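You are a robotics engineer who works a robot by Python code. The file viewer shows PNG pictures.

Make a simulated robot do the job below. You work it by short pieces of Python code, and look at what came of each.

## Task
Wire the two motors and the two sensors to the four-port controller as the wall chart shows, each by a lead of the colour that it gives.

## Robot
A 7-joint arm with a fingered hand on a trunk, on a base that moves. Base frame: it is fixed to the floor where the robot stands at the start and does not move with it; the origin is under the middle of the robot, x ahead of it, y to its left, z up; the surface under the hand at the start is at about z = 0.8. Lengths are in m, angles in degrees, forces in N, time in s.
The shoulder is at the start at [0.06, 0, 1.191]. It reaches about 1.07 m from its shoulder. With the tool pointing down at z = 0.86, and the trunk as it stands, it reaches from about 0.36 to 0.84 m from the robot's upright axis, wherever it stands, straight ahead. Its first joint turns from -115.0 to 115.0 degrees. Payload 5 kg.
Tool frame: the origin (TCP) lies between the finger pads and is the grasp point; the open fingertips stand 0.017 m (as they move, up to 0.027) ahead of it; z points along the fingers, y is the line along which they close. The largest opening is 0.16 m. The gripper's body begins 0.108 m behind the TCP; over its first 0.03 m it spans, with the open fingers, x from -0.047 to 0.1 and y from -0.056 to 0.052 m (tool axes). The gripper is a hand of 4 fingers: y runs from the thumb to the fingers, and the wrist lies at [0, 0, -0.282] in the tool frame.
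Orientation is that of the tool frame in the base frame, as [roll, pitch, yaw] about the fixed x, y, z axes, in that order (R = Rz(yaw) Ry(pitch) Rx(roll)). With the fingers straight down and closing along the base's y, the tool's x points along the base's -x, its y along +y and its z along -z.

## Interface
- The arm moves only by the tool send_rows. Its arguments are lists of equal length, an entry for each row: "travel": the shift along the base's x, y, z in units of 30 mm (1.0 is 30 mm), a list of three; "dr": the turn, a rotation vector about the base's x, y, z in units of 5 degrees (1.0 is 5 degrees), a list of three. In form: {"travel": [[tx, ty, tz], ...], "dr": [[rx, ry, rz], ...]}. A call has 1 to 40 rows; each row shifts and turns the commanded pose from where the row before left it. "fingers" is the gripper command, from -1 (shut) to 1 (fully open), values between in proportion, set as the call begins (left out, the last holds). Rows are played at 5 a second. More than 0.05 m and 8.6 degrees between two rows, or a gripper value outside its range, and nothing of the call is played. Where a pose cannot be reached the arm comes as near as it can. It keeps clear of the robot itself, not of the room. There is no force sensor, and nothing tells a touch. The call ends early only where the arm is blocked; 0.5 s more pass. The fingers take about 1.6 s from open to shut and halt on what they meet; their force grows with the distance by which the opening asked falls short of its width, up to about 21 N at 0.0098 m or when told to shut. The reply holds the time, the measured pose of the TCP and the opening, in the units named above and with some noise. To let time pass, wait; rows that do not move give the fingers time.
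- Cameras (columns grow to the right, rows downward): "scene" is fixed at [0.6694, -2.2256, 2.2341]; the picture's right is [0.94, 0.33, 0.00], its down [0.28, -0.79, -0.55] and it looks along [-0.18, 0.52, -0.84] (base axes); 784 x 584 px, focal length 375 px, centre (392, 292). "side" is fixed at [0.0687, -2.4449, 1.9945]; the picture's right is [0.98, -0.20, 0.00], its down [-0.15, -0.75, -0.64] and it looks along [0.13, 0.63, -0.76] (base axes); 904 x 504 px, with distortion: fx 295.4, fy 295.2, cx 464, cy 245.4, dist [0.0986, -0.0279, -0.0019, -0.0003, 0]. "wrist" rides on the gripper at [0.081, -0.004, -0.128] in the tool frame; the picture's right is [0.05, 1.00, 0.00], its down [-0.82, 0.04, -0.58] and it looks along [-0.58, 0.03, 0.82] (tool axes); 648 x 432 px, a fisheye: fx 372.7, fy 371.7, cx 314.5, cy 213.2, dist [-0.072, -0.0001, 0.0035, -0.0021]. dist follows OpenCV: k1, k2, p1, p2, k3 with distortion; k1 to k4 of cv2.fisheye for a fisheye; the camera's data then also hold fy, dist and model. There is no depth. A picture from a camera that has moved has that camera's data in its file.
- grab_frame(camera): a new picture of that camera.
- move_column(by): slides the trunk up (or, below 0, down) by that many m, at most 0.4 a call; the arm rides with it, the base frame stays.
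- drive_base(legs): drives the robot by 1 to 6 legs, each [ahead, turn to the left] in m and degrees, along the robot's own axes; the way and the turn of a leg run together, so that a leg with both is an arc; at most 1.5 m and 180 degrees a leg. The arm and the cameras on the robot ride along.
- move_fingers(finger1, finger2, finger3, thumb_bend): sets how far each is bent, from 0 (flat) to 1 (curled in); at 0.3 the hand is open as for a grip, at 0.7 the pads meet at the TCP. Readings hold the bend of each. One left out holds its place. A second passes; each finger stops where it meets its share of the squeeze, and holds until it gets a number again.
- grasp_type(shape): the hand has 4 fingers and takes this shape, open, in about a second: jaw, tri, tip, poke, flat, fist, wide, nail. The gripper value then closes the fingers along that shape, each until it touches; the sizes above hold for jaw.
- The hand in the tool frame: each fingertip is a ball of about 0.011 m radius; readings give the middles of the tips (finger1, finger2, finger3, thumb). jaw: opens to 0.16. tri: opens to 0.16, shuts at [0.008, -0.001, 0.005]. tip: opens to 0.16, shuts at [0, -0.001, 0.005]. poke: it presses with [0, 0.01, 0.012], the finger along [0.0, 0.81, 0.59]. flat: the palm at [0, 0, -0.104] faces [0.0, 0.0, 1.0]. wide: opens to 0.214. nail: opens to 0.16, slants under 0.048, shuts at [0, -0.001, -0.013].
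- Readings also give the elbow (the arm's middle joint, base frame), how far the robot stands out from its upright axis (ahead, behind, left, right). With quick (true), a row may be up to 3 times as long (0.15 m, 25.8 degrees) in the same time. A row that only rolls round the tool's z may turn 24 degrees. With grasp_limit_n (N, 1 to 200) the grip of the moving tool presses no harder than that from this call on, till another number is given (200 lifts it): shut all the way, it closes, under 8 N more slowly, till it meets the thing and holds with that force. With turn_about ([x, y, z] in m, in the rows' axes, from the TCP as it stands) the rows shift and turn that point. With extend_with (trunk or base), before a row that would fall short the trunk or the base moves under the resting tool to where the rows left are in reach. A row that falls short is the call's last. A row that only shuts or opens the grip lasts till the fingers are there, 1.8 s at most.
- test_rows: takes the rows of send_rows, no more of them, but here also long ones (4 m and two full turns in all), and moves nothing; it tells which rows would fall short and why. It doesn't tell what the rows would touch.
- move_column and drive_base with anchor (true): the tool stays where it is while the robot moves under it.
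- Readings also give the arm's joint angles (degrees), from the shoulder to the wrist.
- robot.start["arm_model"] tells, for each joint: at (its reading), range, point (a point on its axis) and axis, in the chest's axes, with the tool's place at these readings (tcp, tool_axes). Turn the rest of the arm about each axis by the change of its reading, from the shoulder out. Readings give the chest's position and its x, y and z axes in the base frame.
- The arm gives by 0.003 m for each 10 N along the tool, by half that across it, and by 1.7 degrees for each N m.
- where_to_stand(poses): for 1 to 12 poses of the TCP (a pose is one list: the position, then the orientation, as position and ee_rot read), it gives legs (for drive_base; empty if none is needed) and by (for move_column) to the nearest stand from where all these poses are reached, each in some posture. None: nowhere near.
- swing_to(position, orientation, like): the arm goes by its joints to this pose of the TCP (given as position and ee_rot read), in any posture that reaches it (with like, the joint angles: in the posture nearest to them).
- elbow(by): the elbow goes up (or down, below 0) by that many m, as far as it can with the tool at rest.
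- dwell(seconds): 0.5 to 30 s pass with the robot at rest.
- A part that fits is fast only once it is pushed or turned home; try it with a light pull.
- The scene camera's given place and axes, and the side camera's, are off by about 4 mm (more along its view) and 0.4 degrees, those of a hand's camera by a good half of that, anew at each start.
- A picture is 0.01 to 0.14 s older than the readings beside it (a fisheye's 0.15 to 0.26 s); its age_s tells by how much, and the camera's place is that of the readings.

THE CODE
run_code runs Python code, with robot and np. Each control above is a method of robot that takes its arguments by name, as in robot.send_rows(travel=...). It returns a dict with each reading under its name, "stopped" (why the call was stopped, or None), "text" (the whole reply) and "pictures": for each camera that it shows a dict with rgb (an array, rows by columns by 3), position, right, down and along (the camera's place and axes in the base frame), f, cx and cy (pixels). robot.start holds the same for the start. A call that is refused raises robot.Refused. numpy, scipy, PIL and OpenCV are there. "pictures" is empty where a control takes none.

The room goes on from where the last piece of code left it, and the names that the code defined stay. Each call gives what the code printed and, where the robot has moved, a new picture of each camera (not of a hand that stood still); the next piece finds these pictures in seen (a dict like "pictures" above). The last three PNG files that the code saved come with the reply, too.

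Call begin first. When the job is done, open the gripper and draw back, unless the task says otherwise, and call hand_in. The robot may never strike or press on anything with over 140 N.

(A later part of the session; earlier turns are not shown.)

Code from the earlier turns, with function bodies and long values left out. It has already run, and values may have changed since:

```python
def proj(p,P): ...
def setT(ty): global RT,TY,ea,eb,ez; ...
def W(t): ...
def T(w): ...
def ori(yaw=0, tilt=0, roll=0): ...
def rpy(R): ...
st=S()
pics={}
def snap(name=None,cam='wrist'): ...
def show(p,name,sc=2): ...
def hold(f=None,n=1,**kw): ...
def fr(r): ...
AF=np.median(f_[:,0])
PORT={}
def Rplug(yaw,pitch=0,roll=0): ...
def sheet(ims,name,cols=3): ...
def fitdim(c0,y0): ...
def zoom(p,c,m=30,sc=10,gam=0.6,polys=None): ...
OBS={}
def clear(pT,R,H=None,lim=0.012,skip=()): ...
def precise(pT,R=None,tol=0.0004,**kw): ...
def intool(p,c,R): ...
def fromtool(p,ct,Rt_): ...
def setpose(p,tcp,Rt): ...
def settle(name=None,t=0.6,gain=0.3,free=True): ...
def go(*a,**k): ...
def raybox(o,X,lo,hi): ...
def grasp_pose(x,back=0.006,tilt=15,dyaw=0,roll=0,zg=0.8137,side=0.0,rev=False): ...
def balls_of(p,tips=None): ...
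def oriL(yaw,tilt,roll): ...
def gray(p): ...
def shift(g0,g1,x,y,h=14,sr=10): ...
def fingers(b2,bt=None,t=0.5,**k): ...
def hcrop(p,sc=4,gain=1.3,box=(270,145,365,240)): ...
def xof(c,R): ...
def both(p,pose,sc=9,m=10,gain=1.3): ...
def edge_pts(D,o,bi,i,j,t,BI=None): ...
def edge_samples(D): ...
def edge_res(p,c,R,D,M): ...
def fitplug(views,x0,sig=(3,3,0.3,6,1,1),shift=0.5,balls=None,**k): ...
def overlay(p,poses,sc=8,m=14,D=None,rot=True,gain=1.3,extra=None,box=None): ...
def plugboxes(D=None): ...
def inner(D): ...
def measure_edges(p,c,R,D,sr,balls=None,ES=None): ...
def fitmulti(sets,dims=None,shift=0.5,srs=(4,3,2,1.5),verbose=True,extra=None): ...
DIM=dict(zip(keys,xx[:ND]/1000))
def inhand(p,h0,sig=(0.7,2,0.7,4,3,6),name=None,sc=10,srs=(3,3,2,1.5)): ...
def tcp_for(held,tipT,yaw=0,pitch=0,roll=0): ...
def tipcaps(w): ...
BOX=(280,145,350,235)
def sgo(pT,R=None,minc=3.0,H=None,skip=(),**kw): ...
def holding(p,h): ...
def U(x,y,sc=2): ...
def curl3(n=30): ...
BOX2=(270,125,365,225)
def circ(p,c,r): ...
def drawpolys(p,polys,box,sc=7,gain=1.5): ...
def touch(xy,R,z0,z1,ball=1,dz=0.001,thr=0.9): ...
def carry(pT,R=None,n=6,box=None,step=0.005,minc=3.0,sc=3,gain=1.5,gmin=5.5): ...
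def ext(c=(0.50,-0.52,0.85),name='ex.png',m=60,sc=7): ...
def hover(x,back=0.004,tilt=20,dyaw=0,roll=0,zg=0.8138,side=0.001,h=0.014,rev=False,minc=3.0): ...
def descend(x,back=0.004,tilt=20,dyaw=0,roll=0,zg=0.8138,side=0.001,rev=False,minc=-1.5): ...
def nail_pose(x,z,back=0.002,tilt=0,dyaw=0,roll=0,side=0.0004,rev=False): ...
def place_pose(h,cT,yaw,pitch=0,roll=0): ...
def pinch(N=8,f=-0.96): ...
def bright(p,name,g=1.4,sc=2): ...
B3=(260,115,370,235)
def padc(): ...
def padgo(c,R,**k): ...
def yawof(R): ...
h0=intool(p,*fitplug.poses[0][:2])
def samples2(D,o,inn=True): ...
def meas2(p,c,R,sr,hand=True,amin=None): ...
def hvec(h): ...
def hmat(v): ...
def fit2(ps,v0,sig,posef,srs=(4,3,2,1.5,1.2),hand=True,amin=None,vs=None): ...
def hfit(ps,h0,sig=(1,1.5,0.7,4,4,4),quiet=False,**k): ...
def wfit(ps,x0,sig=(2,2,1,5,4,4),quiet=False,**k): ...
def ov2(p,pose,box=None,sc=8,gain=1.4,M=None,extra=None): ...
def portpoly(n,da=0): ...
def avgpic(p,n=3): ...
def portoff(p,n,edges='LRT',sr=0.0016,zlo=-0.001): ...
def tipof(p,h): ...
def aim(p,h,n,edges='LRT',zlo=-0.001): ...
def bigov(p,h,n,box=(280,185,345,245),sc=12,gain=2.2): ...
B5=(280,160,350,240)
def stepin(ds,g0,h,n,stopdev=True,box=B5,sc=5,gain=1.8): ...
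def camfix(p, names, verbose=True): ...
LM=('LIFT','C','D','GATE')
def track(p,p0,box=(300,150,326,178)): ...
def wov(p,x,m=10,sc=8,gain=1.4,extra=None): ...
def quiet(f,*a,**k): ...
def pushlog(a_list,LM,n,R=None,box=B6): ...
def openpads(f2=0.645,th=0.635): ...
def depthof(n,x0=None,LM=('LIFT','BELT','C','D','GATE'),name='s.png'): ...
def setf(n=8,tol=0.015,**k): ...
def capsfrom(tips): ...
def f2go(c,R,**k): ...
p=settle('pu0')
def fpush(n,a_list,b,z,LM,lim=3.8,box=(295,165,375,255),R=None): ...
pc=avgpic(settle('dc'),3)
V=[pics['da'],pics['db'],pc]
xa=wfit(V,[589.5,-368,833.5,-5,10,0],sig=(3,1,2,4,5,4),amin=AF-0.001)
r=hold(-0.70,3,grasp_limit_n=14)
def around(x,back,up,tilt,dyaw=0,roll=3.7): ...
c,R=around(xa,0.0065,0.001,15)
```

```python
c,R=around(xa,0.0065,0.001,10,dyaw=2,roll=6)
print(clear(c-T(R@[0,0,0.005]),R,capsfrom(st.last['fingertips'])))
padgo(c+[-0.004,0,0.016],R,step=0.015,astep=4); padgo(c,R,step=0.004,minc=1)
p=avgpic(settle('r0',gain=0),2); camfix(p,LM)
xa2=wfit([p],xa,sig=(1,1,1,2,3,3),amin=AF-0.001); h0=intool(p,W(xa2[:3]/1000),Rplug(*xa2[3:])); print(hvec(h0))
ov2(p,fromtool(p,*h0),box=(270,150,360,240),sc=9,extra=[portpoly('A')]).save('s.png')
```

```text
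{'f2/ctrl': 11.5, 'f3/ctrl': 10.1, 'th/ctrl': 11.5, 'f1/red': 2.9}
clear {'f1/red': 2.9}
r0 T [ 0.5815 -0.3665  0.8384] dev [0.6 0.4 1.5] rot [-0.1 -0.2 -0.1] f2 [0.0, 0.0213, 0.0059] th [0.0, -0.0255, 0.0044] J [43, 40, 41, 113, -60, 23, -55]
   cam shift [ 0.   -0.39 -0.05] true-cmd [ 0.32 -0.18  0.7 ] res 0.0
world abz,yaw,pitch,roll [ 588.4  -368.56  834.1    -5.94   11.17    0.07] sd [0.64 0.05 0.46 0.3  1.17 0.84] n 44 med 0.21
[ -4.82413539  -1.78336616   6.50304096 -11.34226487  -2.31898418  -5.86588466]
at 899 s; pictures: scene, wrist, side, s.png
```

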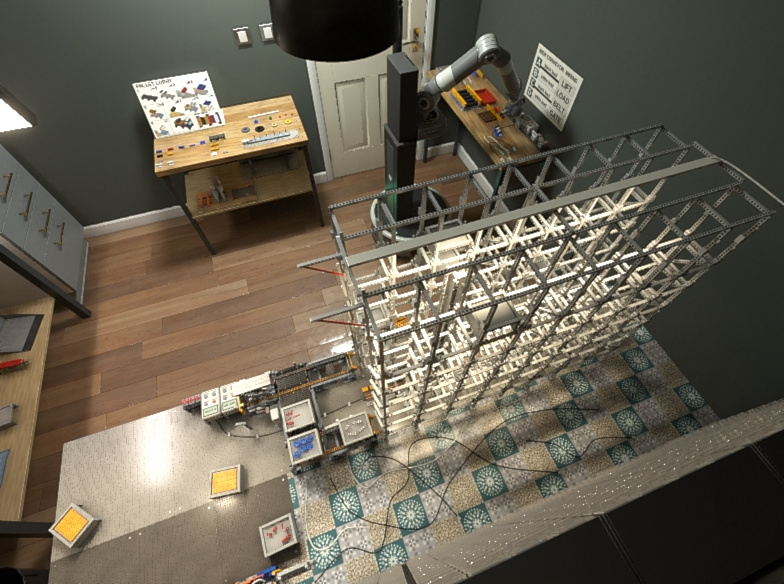

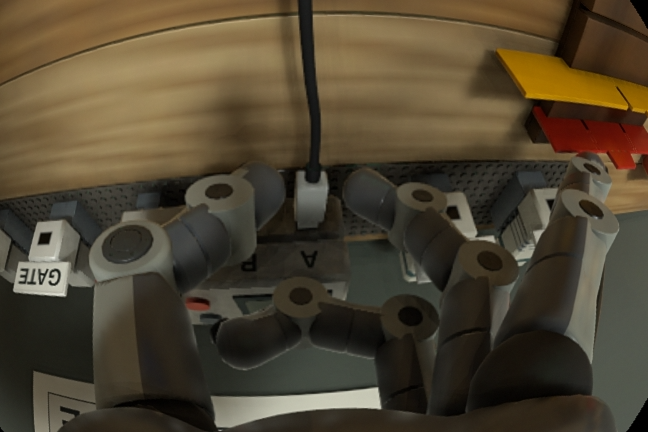

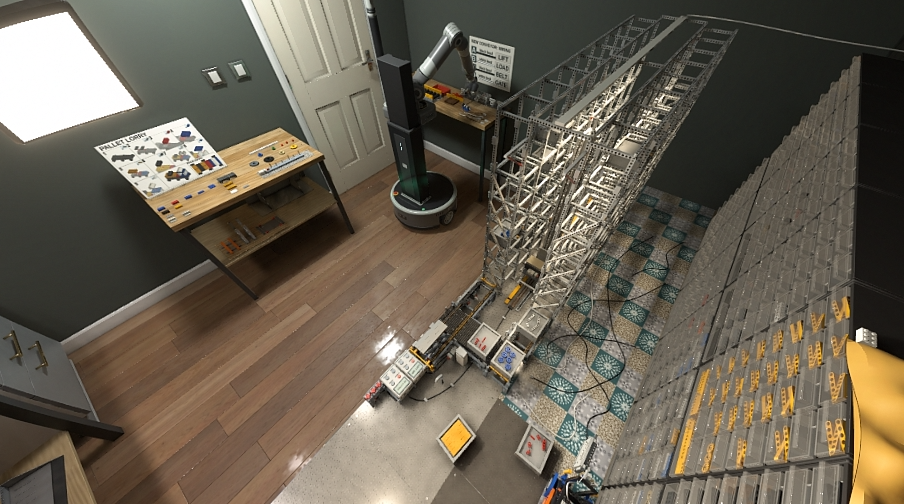

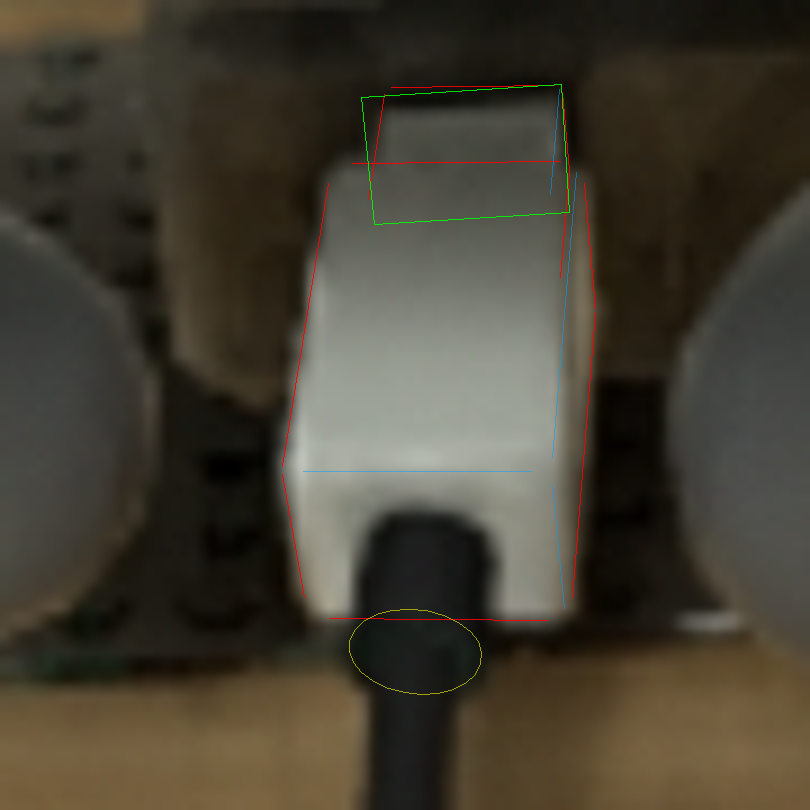

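```python
go(T(st.p)+[0,-0.0009,0],step=0.001); v=hvec(h0); v[1]+=0.9; h0=hmat(v)
ims=[]
for i in range(4):
    r=robot.move_fingers(finger2=0.76,thumb_bend=0.76); st.last=r; fr(r); ims.append(hcrop(snap(),4,1.5,(270,150,360,240)))
p=avgpic(settle('r1',gain=0),2); camfix(p,LM)
h5=hfit([p],h0,sig=(1,1.5,0.7,3,3,3),amin=AF-0.001); print(xof(*fromtool(p,*h5)),(tipof(p,h5)-PORT['A'])*1000)
ims.append(ov2(p,fromtool(p,*h5),box=(270,150,360,240),sc=4,extra=[portpoly('A')])); sheet(ims,'s.png',5)
```

```text
w 0.1286 bend [0.01, 0.68, 1.0, 0.67] tips [[0.0299, 0.1235, -0.0147], [0.0, 0.0164, 0.0029], [-0.0297, -0.0253, -0.052], [0.0002, -0.0152, 0.0025]] None
w 0.1272 bend [0.01, 0.67, 1.0, 0.68] tips [[0.0299, 0.1235, -0.0147], [0.0003, 0.017, 0.0036], [-0.0297, -0.0253, -0.052], [-0.0007, -0.0137, 0.0022]] None
w 0.1263 bend [0.01, 0.67, 1.0, 0.69] tips [[0.0299, 0.1235, -0.0147], [-0.0003, 0.0174, 0.0043], [-0.0297, -0.0253, -0.052], [-0.0007, -0.0133, 0.0027]] None
w 0.1256 bend [0.01, 0.66, 1.0, 0.69] tips [[0.0299, 0.1235, -0.0147], [-0.0001, 0.0191, 0.0036], [-0.0297, -0.0253, -0.052], [-0.0004, -0.0117, 0.0026]] None
r1 T [ 0.5809 -0.3685  0.8383] dev [-0.7 -1.8  1.2] rot [-0.2 -0.2 -0.4] f2 [-0.0001, 0.0191, 0.0036] th [-0.0004, -0.0117, 0.0026] J [43, 40, 41, 113, -60, 23, -56]
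   cam shift [-0.02 -1.39  0.35] true-cmd [-0.35 -2.29  0.93] res 0.03
hand xyz,pitch,yaw,roll [ -3.97  -1.38   6.81 -12.02  -0.64  -7.83] sd [0.45 0.49 0.63 0.85 2.23 2.27] n 11 med 0.12
[ 587.07415834 -371.12413499  833.75481961   -4.43836006   10.63320888   -2.38738396] [-0.63011756 -2.75779347  0.73260375]
at 904 s; pictures: scene, wrist, side, s.png
```

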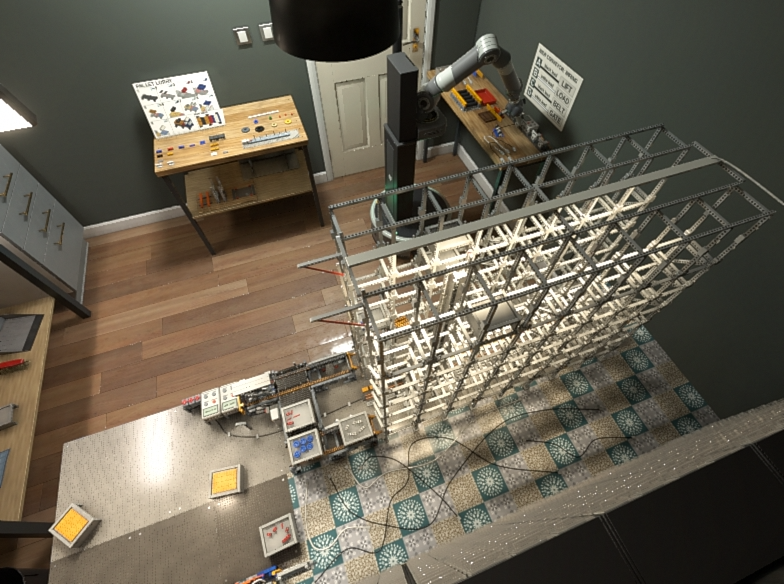

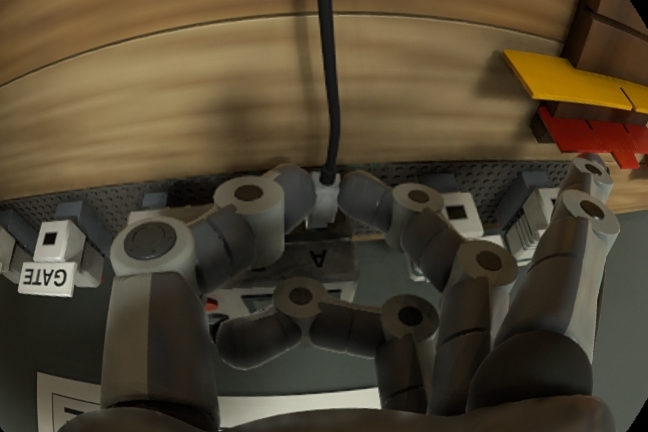

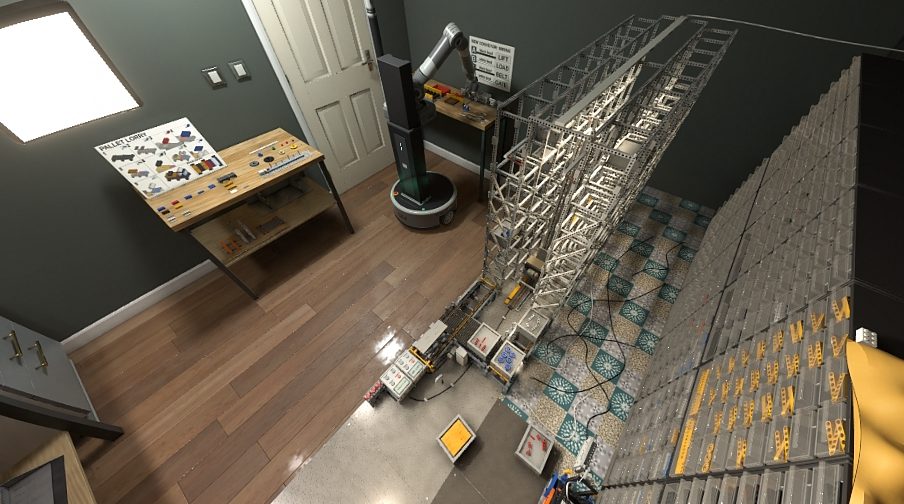

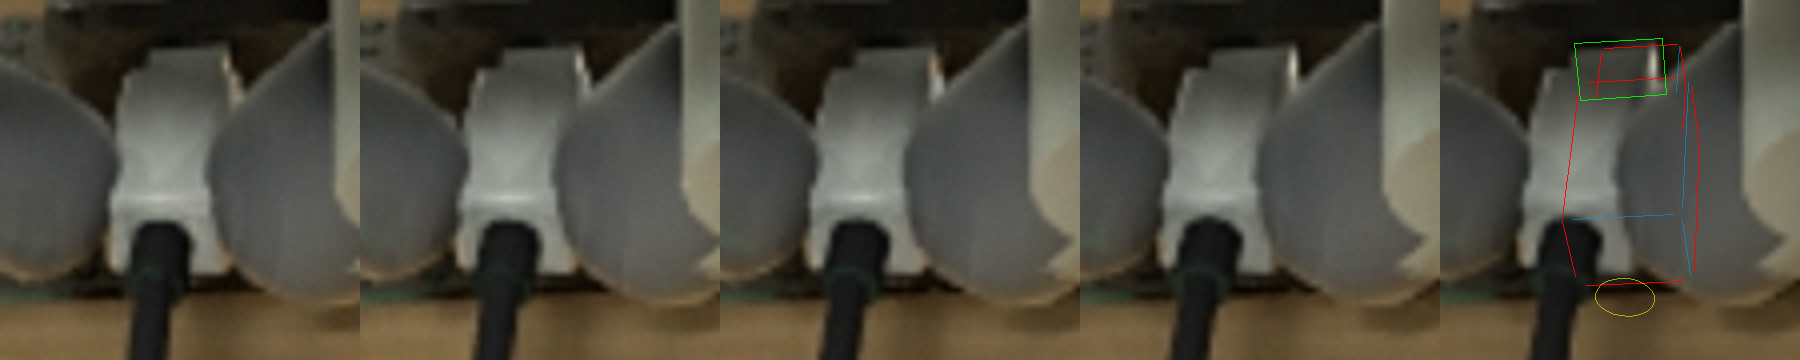

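```python
def look(nm,h,LM,n,sig=(1,1.5,0.7,3,3,3),show_=True):
    p=avgpic(quiet(settle,nm,gain=0,t=0.5),2); camfix(p,LM,False); t=st.last['fingertips']
    v=hvec(h); v[1]=(t[1][1]-0.011+t[3][1]+0.013)/2*1000*0.0+v[1]
    best=None
    for dy in (0,-2,2,4):
        for dp in (0,-4):
            w=v.copy(); w[1]+=dy; w[3]+=dp
            hh=hfit([p],hmat(w),sig=sig,amin=AF-0.001,quiet=True); M=fit2.Ms[0]
            c,R=fromtool(p,*hh); res=np.abs(np.sum(proj(p,M[0]@R.T+c)*M[1],1)-M[2]); sc=np.sum(M[3]*np.exp(-res**2/0.5))
            if best is None or sc>best[0]: best=(sc,hh)
    hh=best[1]; x=xof(*fromtool(p,*hh))
    print(nm,'true-cmd',np.round(T(p['tcp']-st.p)*1000,2),'h',np.round(hvec(hh),1),'tip',np.round((tipof(p,hh)-PORT[n])*1000,2),'ypr',np.round(x[3:],1),'tips',t[1][1],t[3][1],'sc',round(best[0],1))
    look.im=ov2(p,fromtool(p,*hh),box=(275,150,365,240),sc=5,extra=[portpoly(n)]); return p,hh
v=hvec(h5); v[1]=2.5
go(T(st.p)+[0,-0.0025,0],step=0.001); p,h5=look('r2',hmat(v),LM,'A'); ims=[look.im]
go(T(st.p)+[0,-0.0015,0.0008],step=0.001); p,h5=look('r3',h5,LM,'A'); ims.append(look.im); sheet(ims,'s.png',2)
```

```text
r2 true-cmd [-0.59 -0.78  1.06] h [ -4.5   4.2   6.  -15.4  -5.6  -6.2] tip [-0.38  0.22  1.07] ypr [-9.   6.8 -0.1] tips 0.0198 -0.0105 sc 15.4
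r3 true-cmd [-0.78  0.    0.24] h [ -4.    4.7   5.5 -17.2  -5.2  -9.1] tip [-1.11  0.21  0.77] ypr [-8.2  5.1 -3.3] tips 0.0198 -0.0105 sc 17.0
at 906 s; pictures: scene, wrist, side, s.png
```

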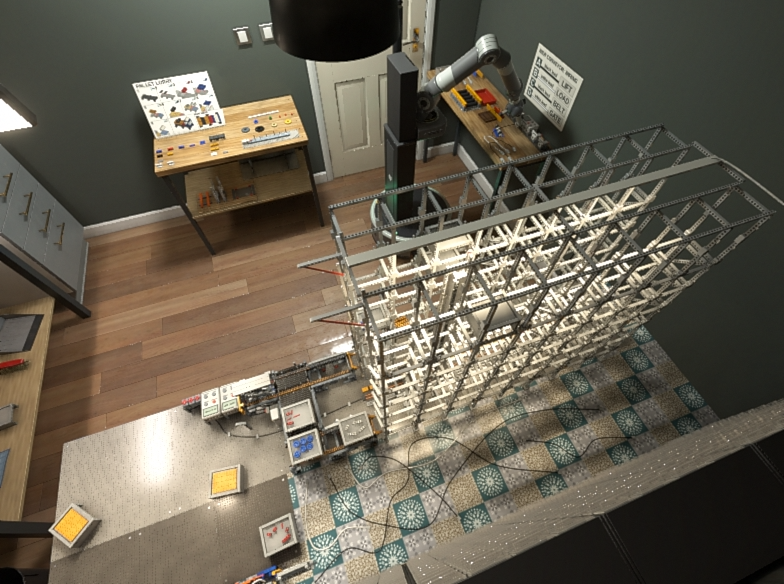

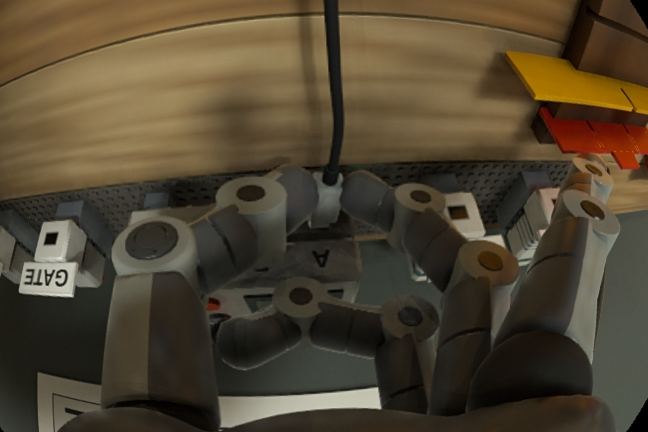

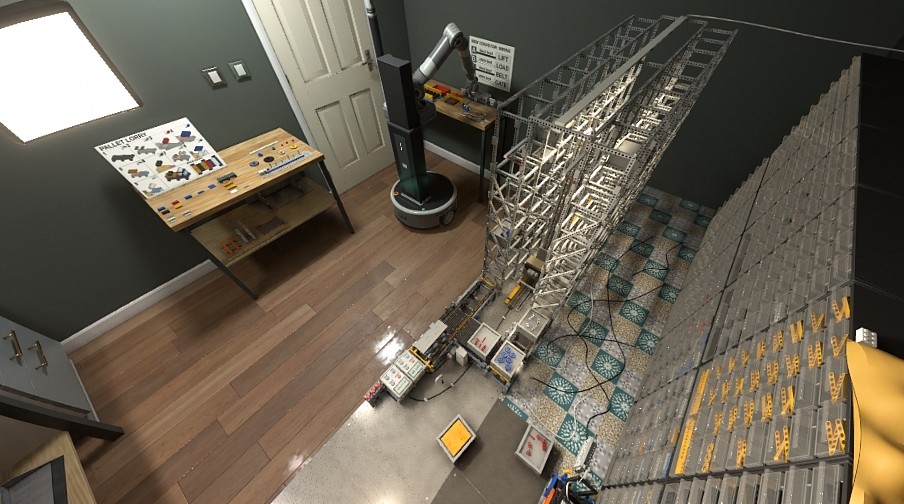

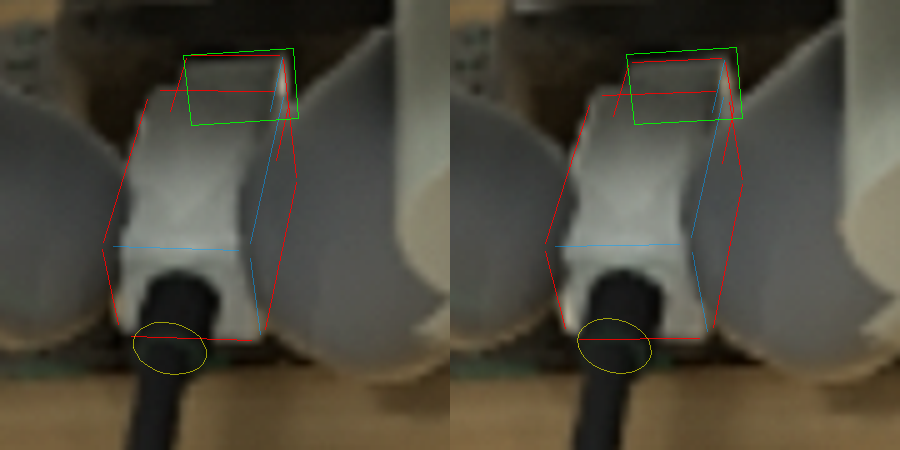

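```python
def onaxis(p,h,n):
    c,R=fromtool(p,*h); d=c-p['position']; d/=np.linalg.norm(d); dz=(tipof(p,h)-PORT[n])[2]
    return intool(p,c-d*dz/d[2],R)
h5=onaxis(p,h5,'A'); print(hvec(h5),(tipof(p,h5)-PORT['A'])*1000)
bias=np.array([-0.4,0,0.3])/1000
x=xof(*fromtool(p,*h5))
g,R=tcp_for(h5,PORT['A']+[0.0003,0,0],roll=-1.5); print(clear(g+[0.008,0,0],R,capsfrom(st.last['fingertips'])))
go(g-bias,R,step=0.001,astep=1.5); p,h6=look('r4',h5,LM,'A',sig=(0.5,1,0.3,3,3,3)); ims=[look.im]
g1=T(st.p)
for d in (1.5,3,4.5,6):
    go(g1+[d/1000,0,0],step=0.001); p,h6=look('d%g'%d,h6,LM,'A',sig=(0.5,1,0.3,2,2,2)); ims.append(look.im)
    if T(p['tcp']-st.p)[0]<-0.0045: break
sheet(ims,'s.png',4)
```

```text
[ -4.77319428   4.73602827   6.69449175 -17.19145275  -5.19698994  -9.0823714 ] [0.0296237  0.31487645 0.        ]
{'f2/ctrl': 6.4, 'f3/ctrl': 7.5, 'th/ctrl': 2.0}
r4 true-cmd [ 0.17 -1.66 -0.01] h [ -5.    5.5   6.6 -13.9  -4.4  -7.9] tip [ 0.94 -0.8   0.99] ypr [ 0.3  3.2 -0.1] tips 0.0209 -0.0098 sc 14.7
d1.5 true-cmd [-0.55 -1.68  0.35] h [ -4.6   5.4   6.6 -15.7  -5.1  -7. ] tip [ 1.42 -1.09  0.56] ypr [-0.2  1.3  0.6] tips 0.0209 -0.0098 sc 14.4
d3 true-cmd [-1.28 -1.25  0.4 ] h [ -4.6   5.6   6.6 -15.   -4.8  -6.9] tip [ 2.09 -0.46  0.89] ypr [0.  2.  0.8] tips 0.0209 -0.0098 sc 14.5
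d4.5 true-cmd [-1.95 -1.58  0.53] h [ -4.5   5.8   6.5 -14.7  -4.2  -6.6] tip [ 2.84 -0.35  1.18] ypr [0.6 2.3 1.1] tips 0.0209 -0.0098 sc 13.5
d6 true-cmd [ 0.96 -0.85  0.29] h [ -3.4   6.7   6.8 -15.1  -5.7  -6.5] tip [6.23 0.78 0.32] ypr [-0.9  1.8  1.2] tips 0.0193 -0.006 sc 8.4
at 913 s; pictures: scene, wrist, side, s.png
```

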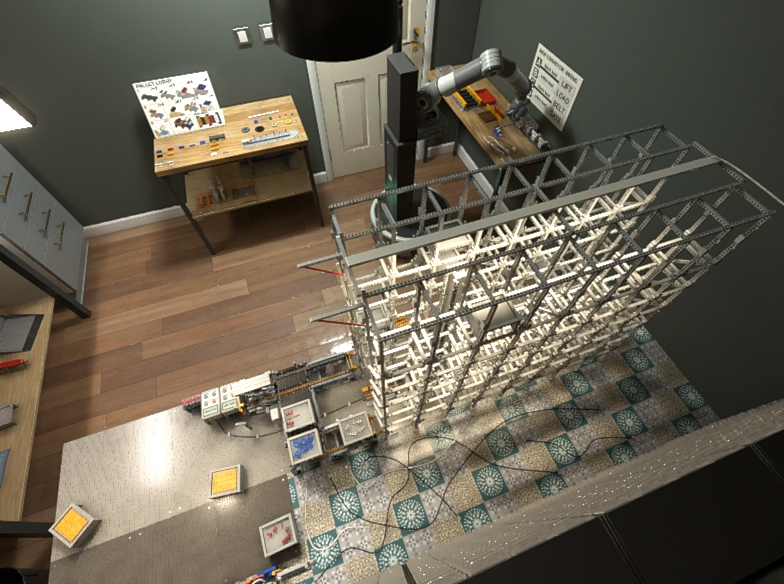

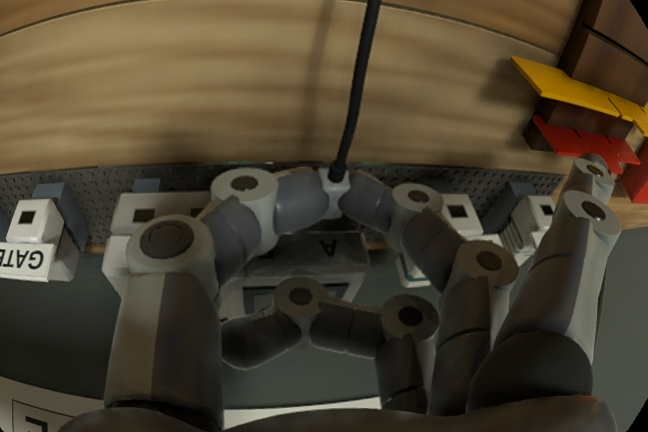

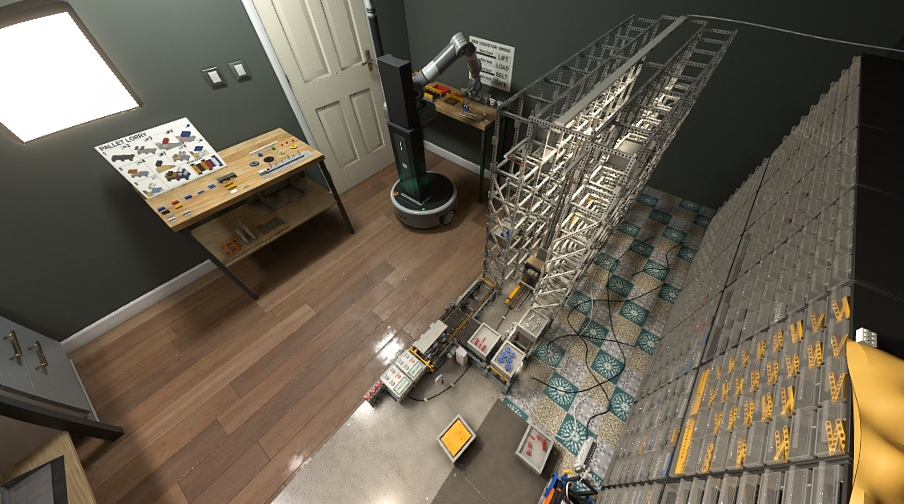

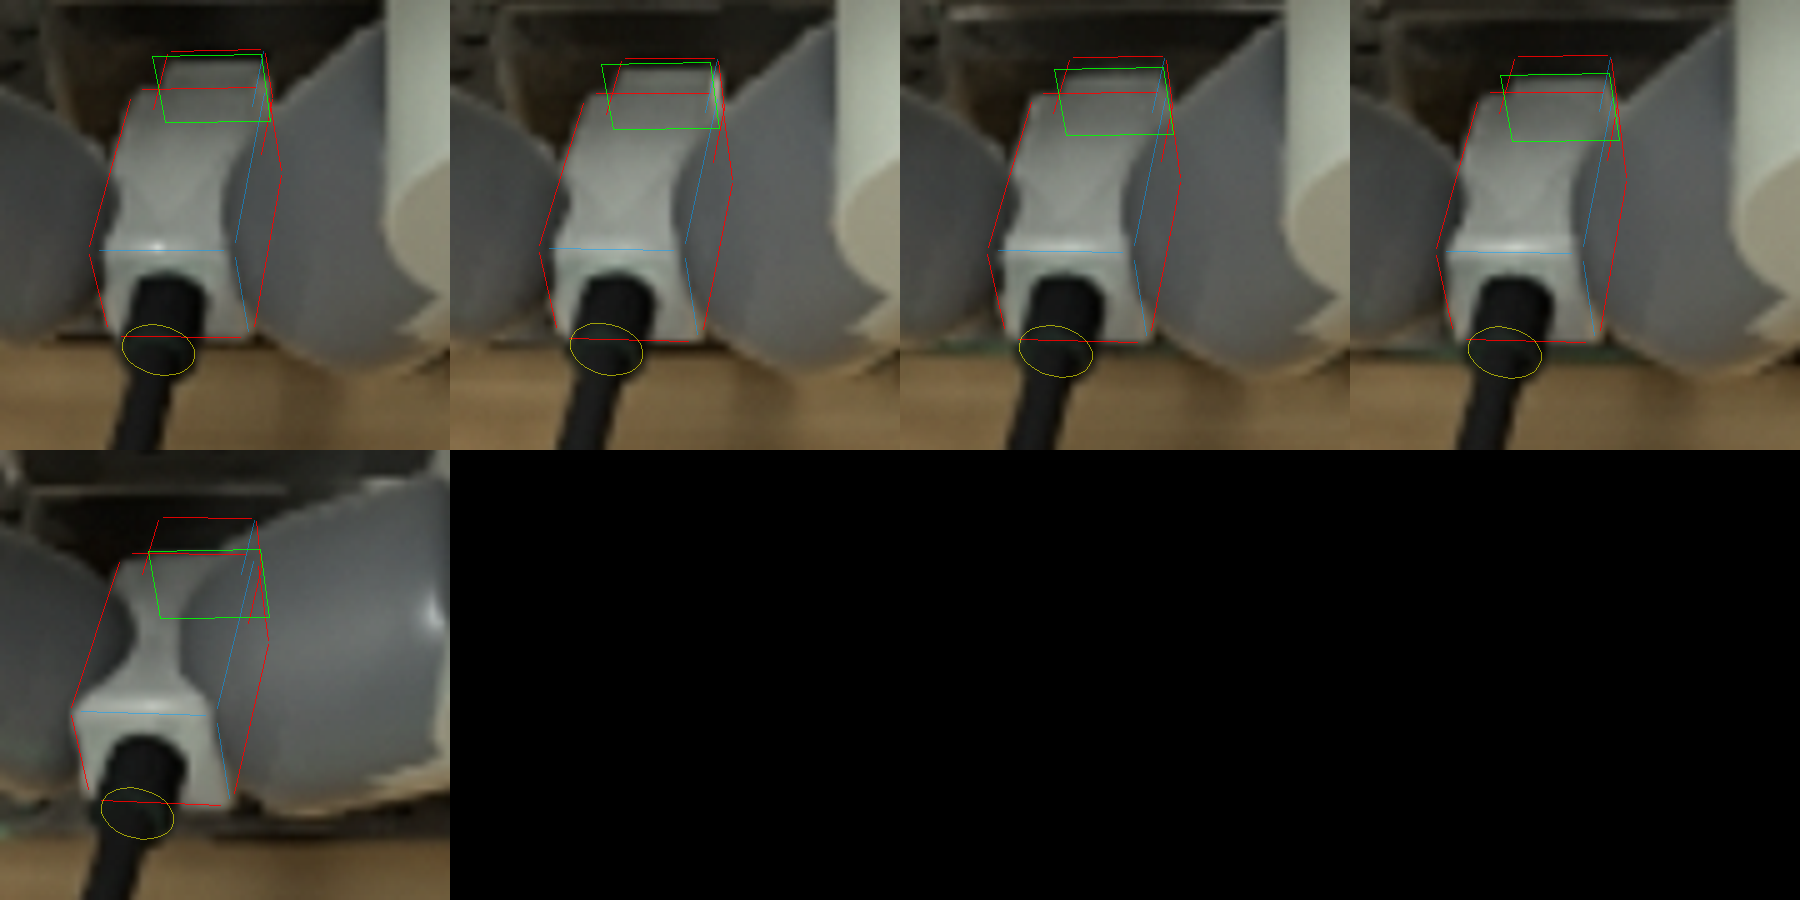

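```python
fr(st.last); ims=[]
for d in (7.5,9,10):
    go(g1+[d/1000,0,0],step=0.001); p,h6=look('d%g'%d,h6,LM,'A',sig=(0.7,1,0.3,2,2,2)); ims.append(look.im); print(st.last['fingertips'])
    if T(p['tcp']-st.p)[0]<-0.002: break
sheet(ims,'s.png',3); show(p,'w.png',2)
```

```text
w 0.1207 bend [0.0, 0.66, 1.0, 0.78] tips [[0.0302, 0.125, -0.0148], [-0.0003, 0.0193, 0.0041], [-0.0297, -0.0253, -0.052], [-0.0004, -0.006, 0.0]] None
d7.5 true-cmd [-0.35 -1.09  0.06] h [ -2.7   7.3   6.8 -17.6  -5.7  -5.7] tip [ 5.7   1.18 -0.89] ypr [-0.5 -0.7  1.8] tips 0.0193 -0.006 sc 8.0
[[0.0302, 0.125, -0.0148], [-0.0003, 0.0193, 0.0041], [-0.0297, -0.0253, -0.052], [-0.0004, -0.006, 0.0]]
d9 true-cmd [-1.66 -0.73  0.41] h [ -2.4   7.2   6.8 -18.5  -6.   -4.3] tip [ 5.54  1.39 -1.  ] ypr [-0.7 -1.8  3.1] tips 0.0193 -0.0066 sc 7.6
[[0.0302, 0.125, -0.0148], [-0.0003, 0.0193, 0.0041], [-0.0297, -0.0253, -0.052], [-0.0002, -0.0066, 0.0013]]
d10 true-cmd [-2.25 -0.65  0.25] h [ -2.4   7.3   6.8 -17.1  -6.2  -3.3] tip [ 5.92  1.37 -0.7 ] ypr [-1.2 -0.5  4.3] tips 0.0193 -0.0065 sc 8.0
[[0.0302, 0.125, -0.0148], [-0.0003, 0.0193, 0.0041], [-0.0297, -0.0253, -0.052], [0.0004, -0.0065, 0.0002]]
at 916 s; pictures: scene, wrist, side, s.png, w.png
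```

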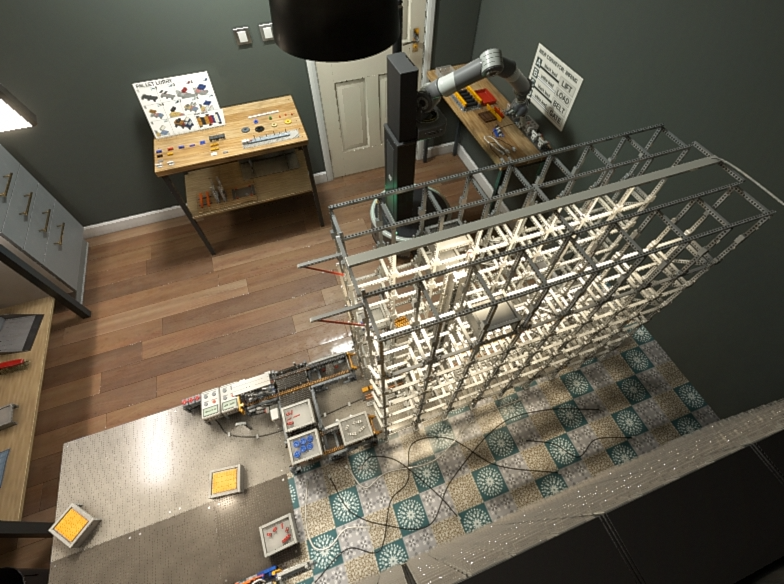

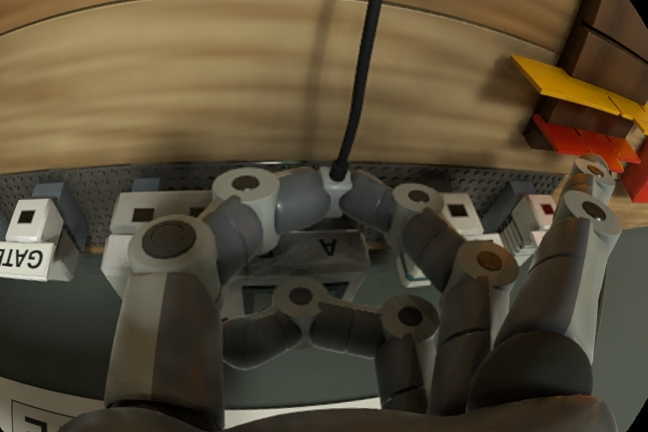

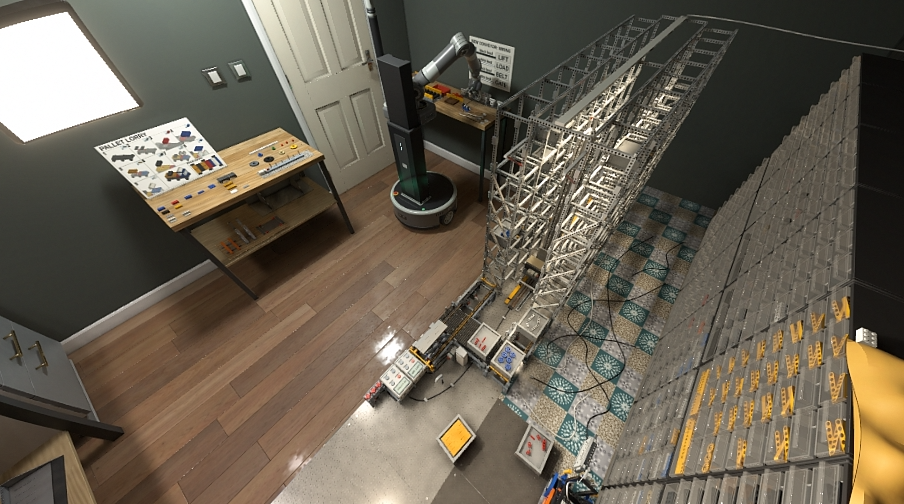

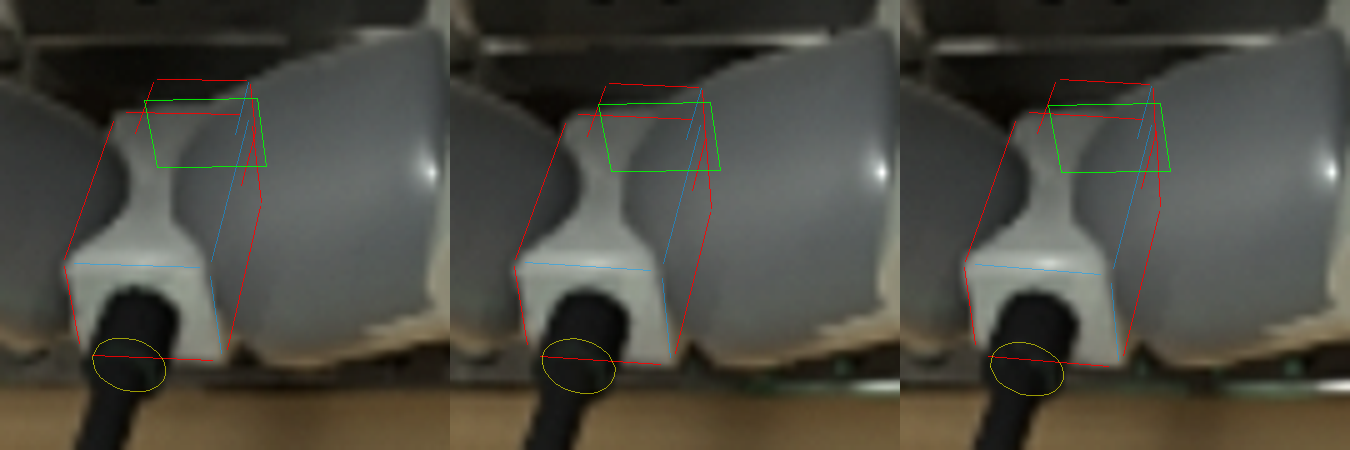

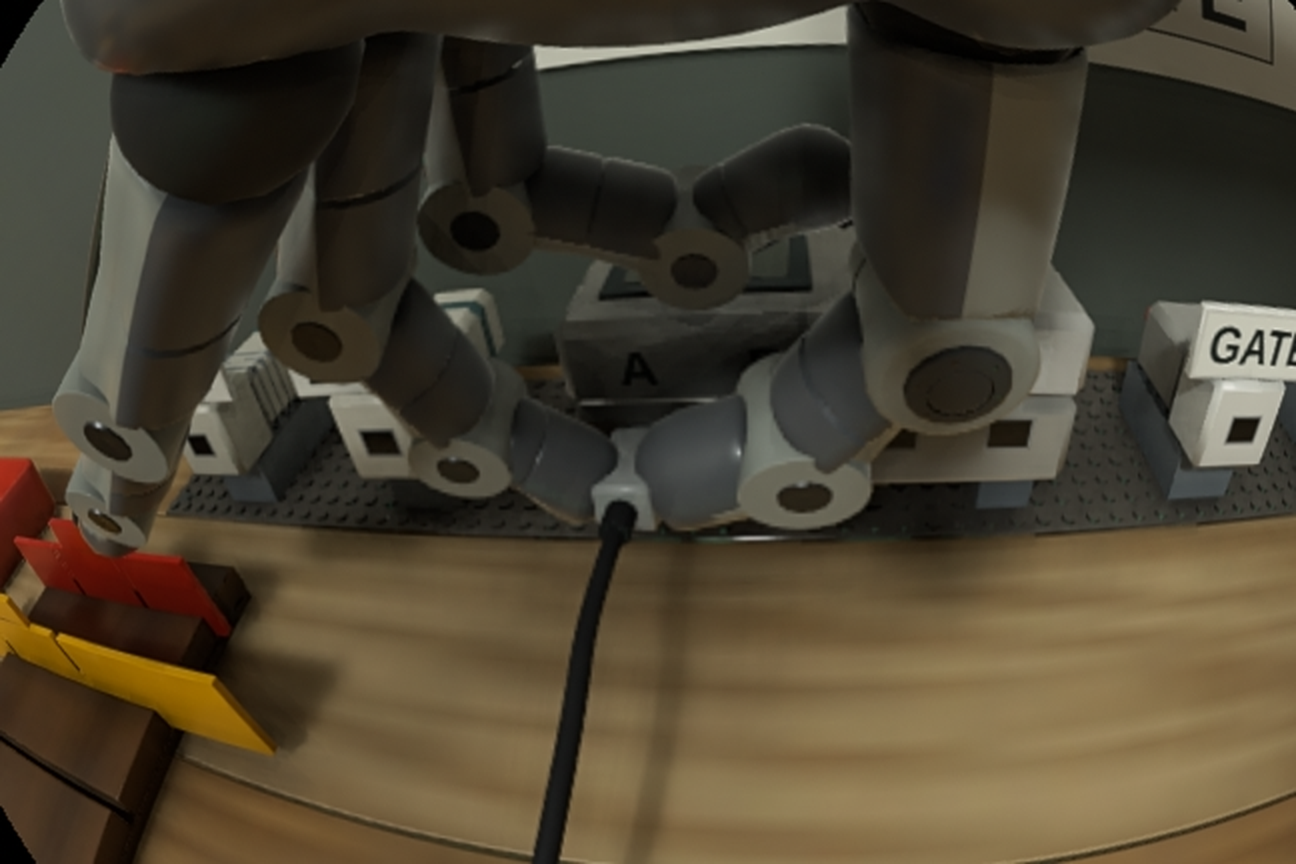

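```python
import inspect
print(g1, T(st.p), rpy(st.R) if callable(rpy) else None)
print({k:(np.round(v[0],3),np.round(v[1],3)) for k,v in OBS.items()})
print(PORT, DIM, BOX,BOX2,B3,B5)
fr(st.last); print(st.last['joint angles'])
```

```text
[ 0.58194029 -0.37572777  0.8404594 ] [ 0.59194029 -0.37572777  0.8404594 ] [ 172.07042923   17.72203216 -137.88525408]
{'table': (array([ 0.52 , -0.09 ,  0.786]), array([0.185, 0.57 , 0.016])), 'wall': (array([ 0.806, -0.5  ,  1.25 ]), array([0.094, 1.5  , 1.25 ])), 'sidewall': (array([0.  , 0.6 , 1.25]), array([1.  , 0.1 , 1.25])), 'plate': (array([ 0.65 , -0.412,  0.803]), array([0.04 , 0.238, 0.003])), 'ctrl': (array([ 0.647, -0.412,  0.835]), array([0.041, 0.062, 0.035])), 'buttons': (array([ 0.65 , -0.438,  0.838]), array([0.03 , 0.028, 0.037])), 'BELT': (array([ 0.618, -0.222,  0.826]), array([0.012, 0.014, 0.026])), 'BELTlab': (array([ 0.609, -0.222,  0.864]), array([0.002, 0.024, 0.012])), 'BELTbody': (array([ 0.654, -0.222,  0.833]), array([0.041, 0.016, 0.033])), 'LIFT': (array([ 0.618, -0.297,  0.826]), array([0.012, 0.014, 0.026])), 'LIFTlab': (array([ 0.609, -0.297,  0.864]), array([0.002, 0.025, 0.012])), 'LIFTbody': (array([ 0.654, -0.297,  0.833]), array([0.041, 0.016, 0.033])), 'GATE': (array([ 0.618, -0.526,  0.826]), array([0.012, 0.013, 0.026])), 'GATElab': (array([ 0.609, -0.526,  0.864]), array([0.002, 0.024, 0.012])), 'GATEbody': (array([ 0.654, -0.526,  0.833]), array([0.041, 0.016, 0.033])), 'LOAD': (array([ 0.618, -0.601,  0.826]), array([0.012, 0.013, 0.026])), 'LOADlab': (array([ 0.609, -0.601,  0.864]), array([0.002, 0.024, 0.012])), 'LOADbody': (array([ 0.654, -0.601,  0.833]), array([0.041, 0.016, 0.033])), 'red': (array([ 0.556, -0.197,  0.818]), array([0.005, 0.057, 0.018])), 'redtab': (array([ 0.556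, -0.198,  0.824]), array([0.003, 0.012, 0.023])), 'yel': (array([ 0.525, -0.201,  0.818]), array([0.004, 0.091, 0.018])), 'yeltab': (array([ 0.525, -0.195,  0.822]), array([0.004, 0.015, 0.022])), 'pallet': (array([ 0.495, -0.2  ,  0.808]), array([0.065, 0.052, 0.008])), 'roller': (array([ 0.462, -0.374,  0.817]), array([0.012, 0.048, 0.017])), 'tray': (array([ 0.562, -0.006,  0.82 ]), array([0.052, 0.081, 0.02 ])), 'conv': (array([0.43 , 0.015, 0.83 ]), array([0.075, 0.113, 0.03 ])), 'clearbox': (array([0.435, 0.326, 0.83 ]), array([0.07 , 0.098, 0.03 ])), 'blue': (array([0.655, 0.33 , 0.822]), array([0.025, 0.09 , 0.022])), 'axle': (array([ 0.462, -0.374,  0.822]), array([0.003, 0.061, 0.004])), 'cradle': (array([ 0.462, -0.376,  0.809]), array([0.022, 0.038, 0.009]))}
{'BELT': array([ 0.60627303, -0.22184492,  0.8358977 ]), 'LIFT': array([ 0.60627303, -0.29688986,  0.83629905]), 'A': array([ 0.60627303, -0.36980764,  0.83651889]), 'B': array([ 0.60627303, -0.397557  ,  0.83678609]), 'C': array([ 0.60627303, -0.42551066,  0.8368359 ]), 'D': array([ 0.60627303, -0.45342671,  0.83692731]), 'GATE': array([ 0.60627303, -0.52611418,  0.83719817]), 'LOAD': array([ 0.60627303, -0.60060891,  0.83762701])} {'L': 0.0217, 'W': np.float64(0.012799091533018774), 'H': np.float64(0.011075877361825743), 'l': 0.0081, 'w': np.float64(0.009308691072152991), 'h': 0.0062, 'r': np.float64(0.0012113528574884099), 'rn': np.float64(0.0004), 'oz': 0.0} (280, 145, 350, 235) (270, 125, 365, 225) (260, 115, 370, 235) (280, 160, 350, 240)
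w 0.1205 bend [0.0, 0.66, 1.0, 0.79] tips [[0.0302, 0.125, -0.0148], [-0.0003, 0.0193, 0.0041], [-0.0297, -0.0253, -0.052], [0.0004, -0.0065, 0.0002]] None
[50.3, 48.3, 50.8, 104.2, -55.4, 37.9, -80.6]
at 916 s; pictures: none, as the robot has not moved
```

```python
go(g1+[0.007,-0.0006,0],step=0.001); p=settle('rel0',gain=0)
r=openpads(); fr(r)
p=settle('rel1',gain=0)
ims=[hcrop(pics['rel0'],6,1.8,B3),hcrop(p,6,1.8,B3)]
sheet(ims,'a.png',2)
print(clear(T(st.p),st.R,capsfrom(st.last['fingertips'])))
```

```text
rel0 T [ 0.5893 -0.3766  0.8405] dev [ 0.7 -0.6  0.1] rot [-0.1  0.2 -0.1] f2 [-0.0002, 0.02, 0.0047] th [0.0004, -0.0065, 0.0002] J [51, 48, 51, 104, -55, 38, -81]
w 0.1441 bend [0.0, 0.64, 1.0, 0.64] tips [[0.0294, 0.1285, -0.0187], [-0.0007, 0.0225, 0.0068], [-0.0297, -0.0253, -0.052], [0.0001, -0.0257, 0.0054]] None
rel1 T [ 0.5895 -0.3764  0.8407] dev [ 1.2 -0.1  0.5] rot [-0.1  0.1 -0.1] f2 [-0.0007, 0.0225, 0.0068] th [0.0003, -0.0272, 0.0052] J [51, 48, 51, 104, -55, 38, -81]
{'f2/ctrl': 6.4, 'f3/ctrl': 7.2, 'th/ctrl': 0.3}
at 919 s; pictures: scene, wrist, side, a.png
```

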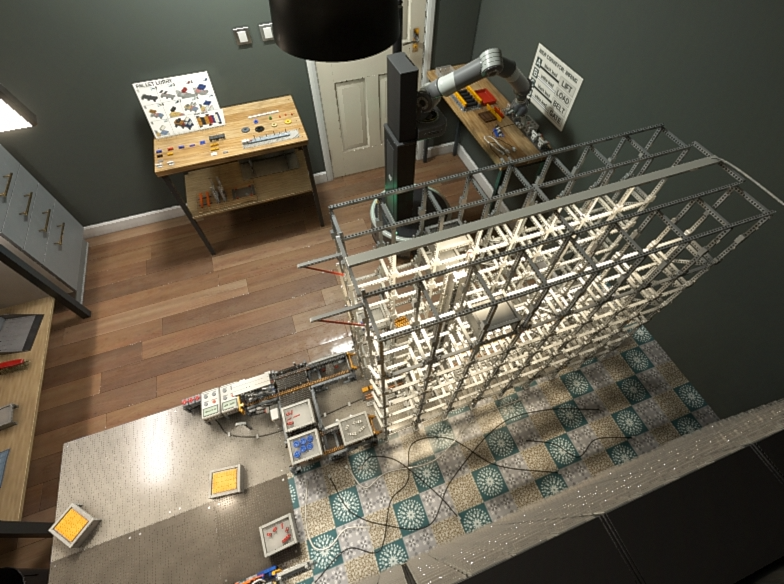

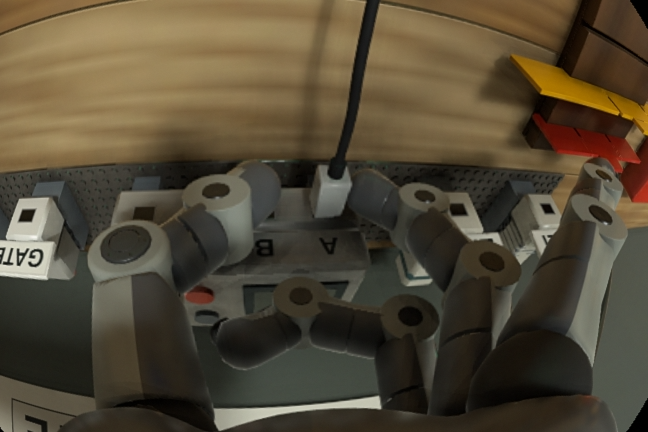

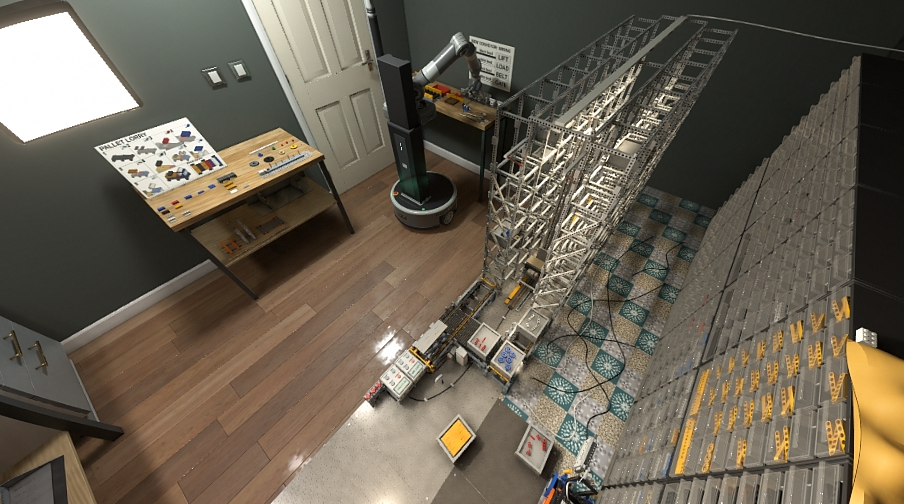

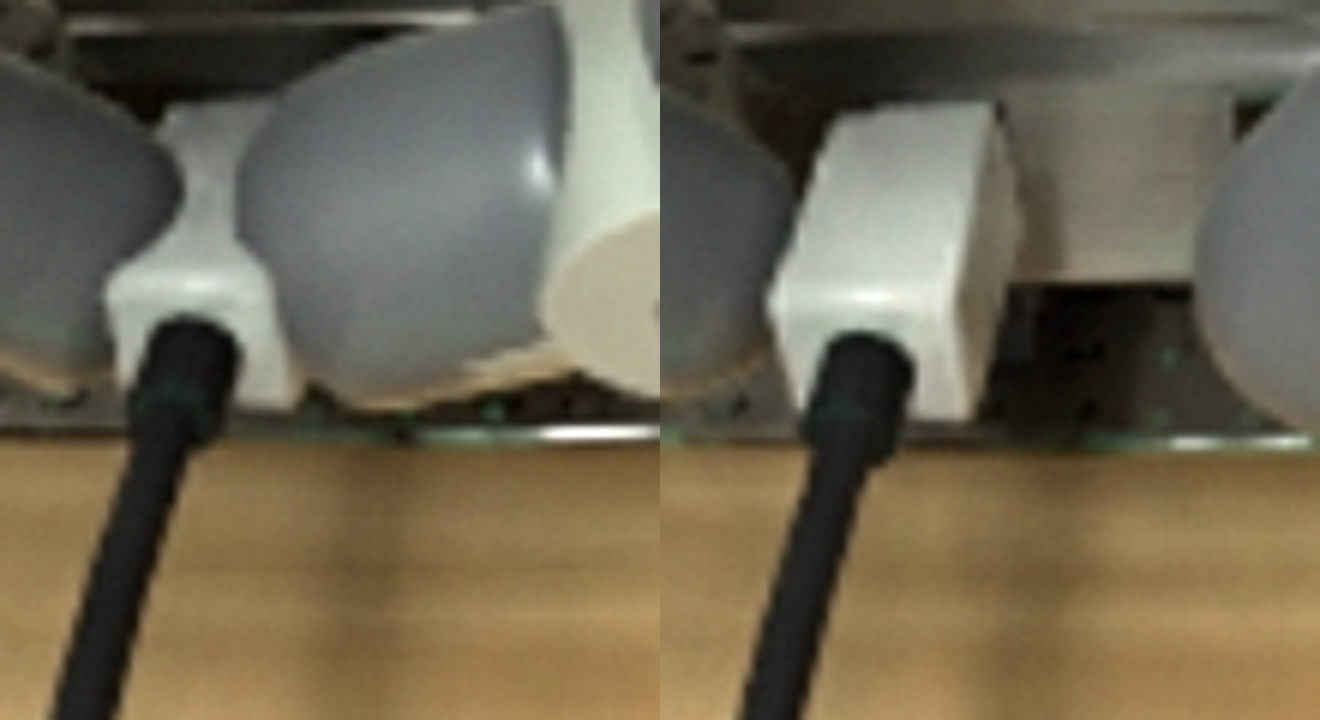

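```python
go(T(st.p)+[-0.003,0.005,0.002],step=0.003)
xA=depthof('A')
```

```text
clear {'th/ctrl': 3.3}
clear {'th/ctrl': 7.3}
   cam shift [ 0.43 -0.    0.4 ] true-cmd [0.76 0.19 0.41] res 0.1
   cam shift [-0.08 -0.51 -0.54] true-cmd [ 0.23 -0.61 -0.27] res 0.4
A [ 591.18 -369.32  836.73   -0.65   -2.91   -2.94] depth 3.86
at 925 s; pictures: scene, wrist, side, s.png
```

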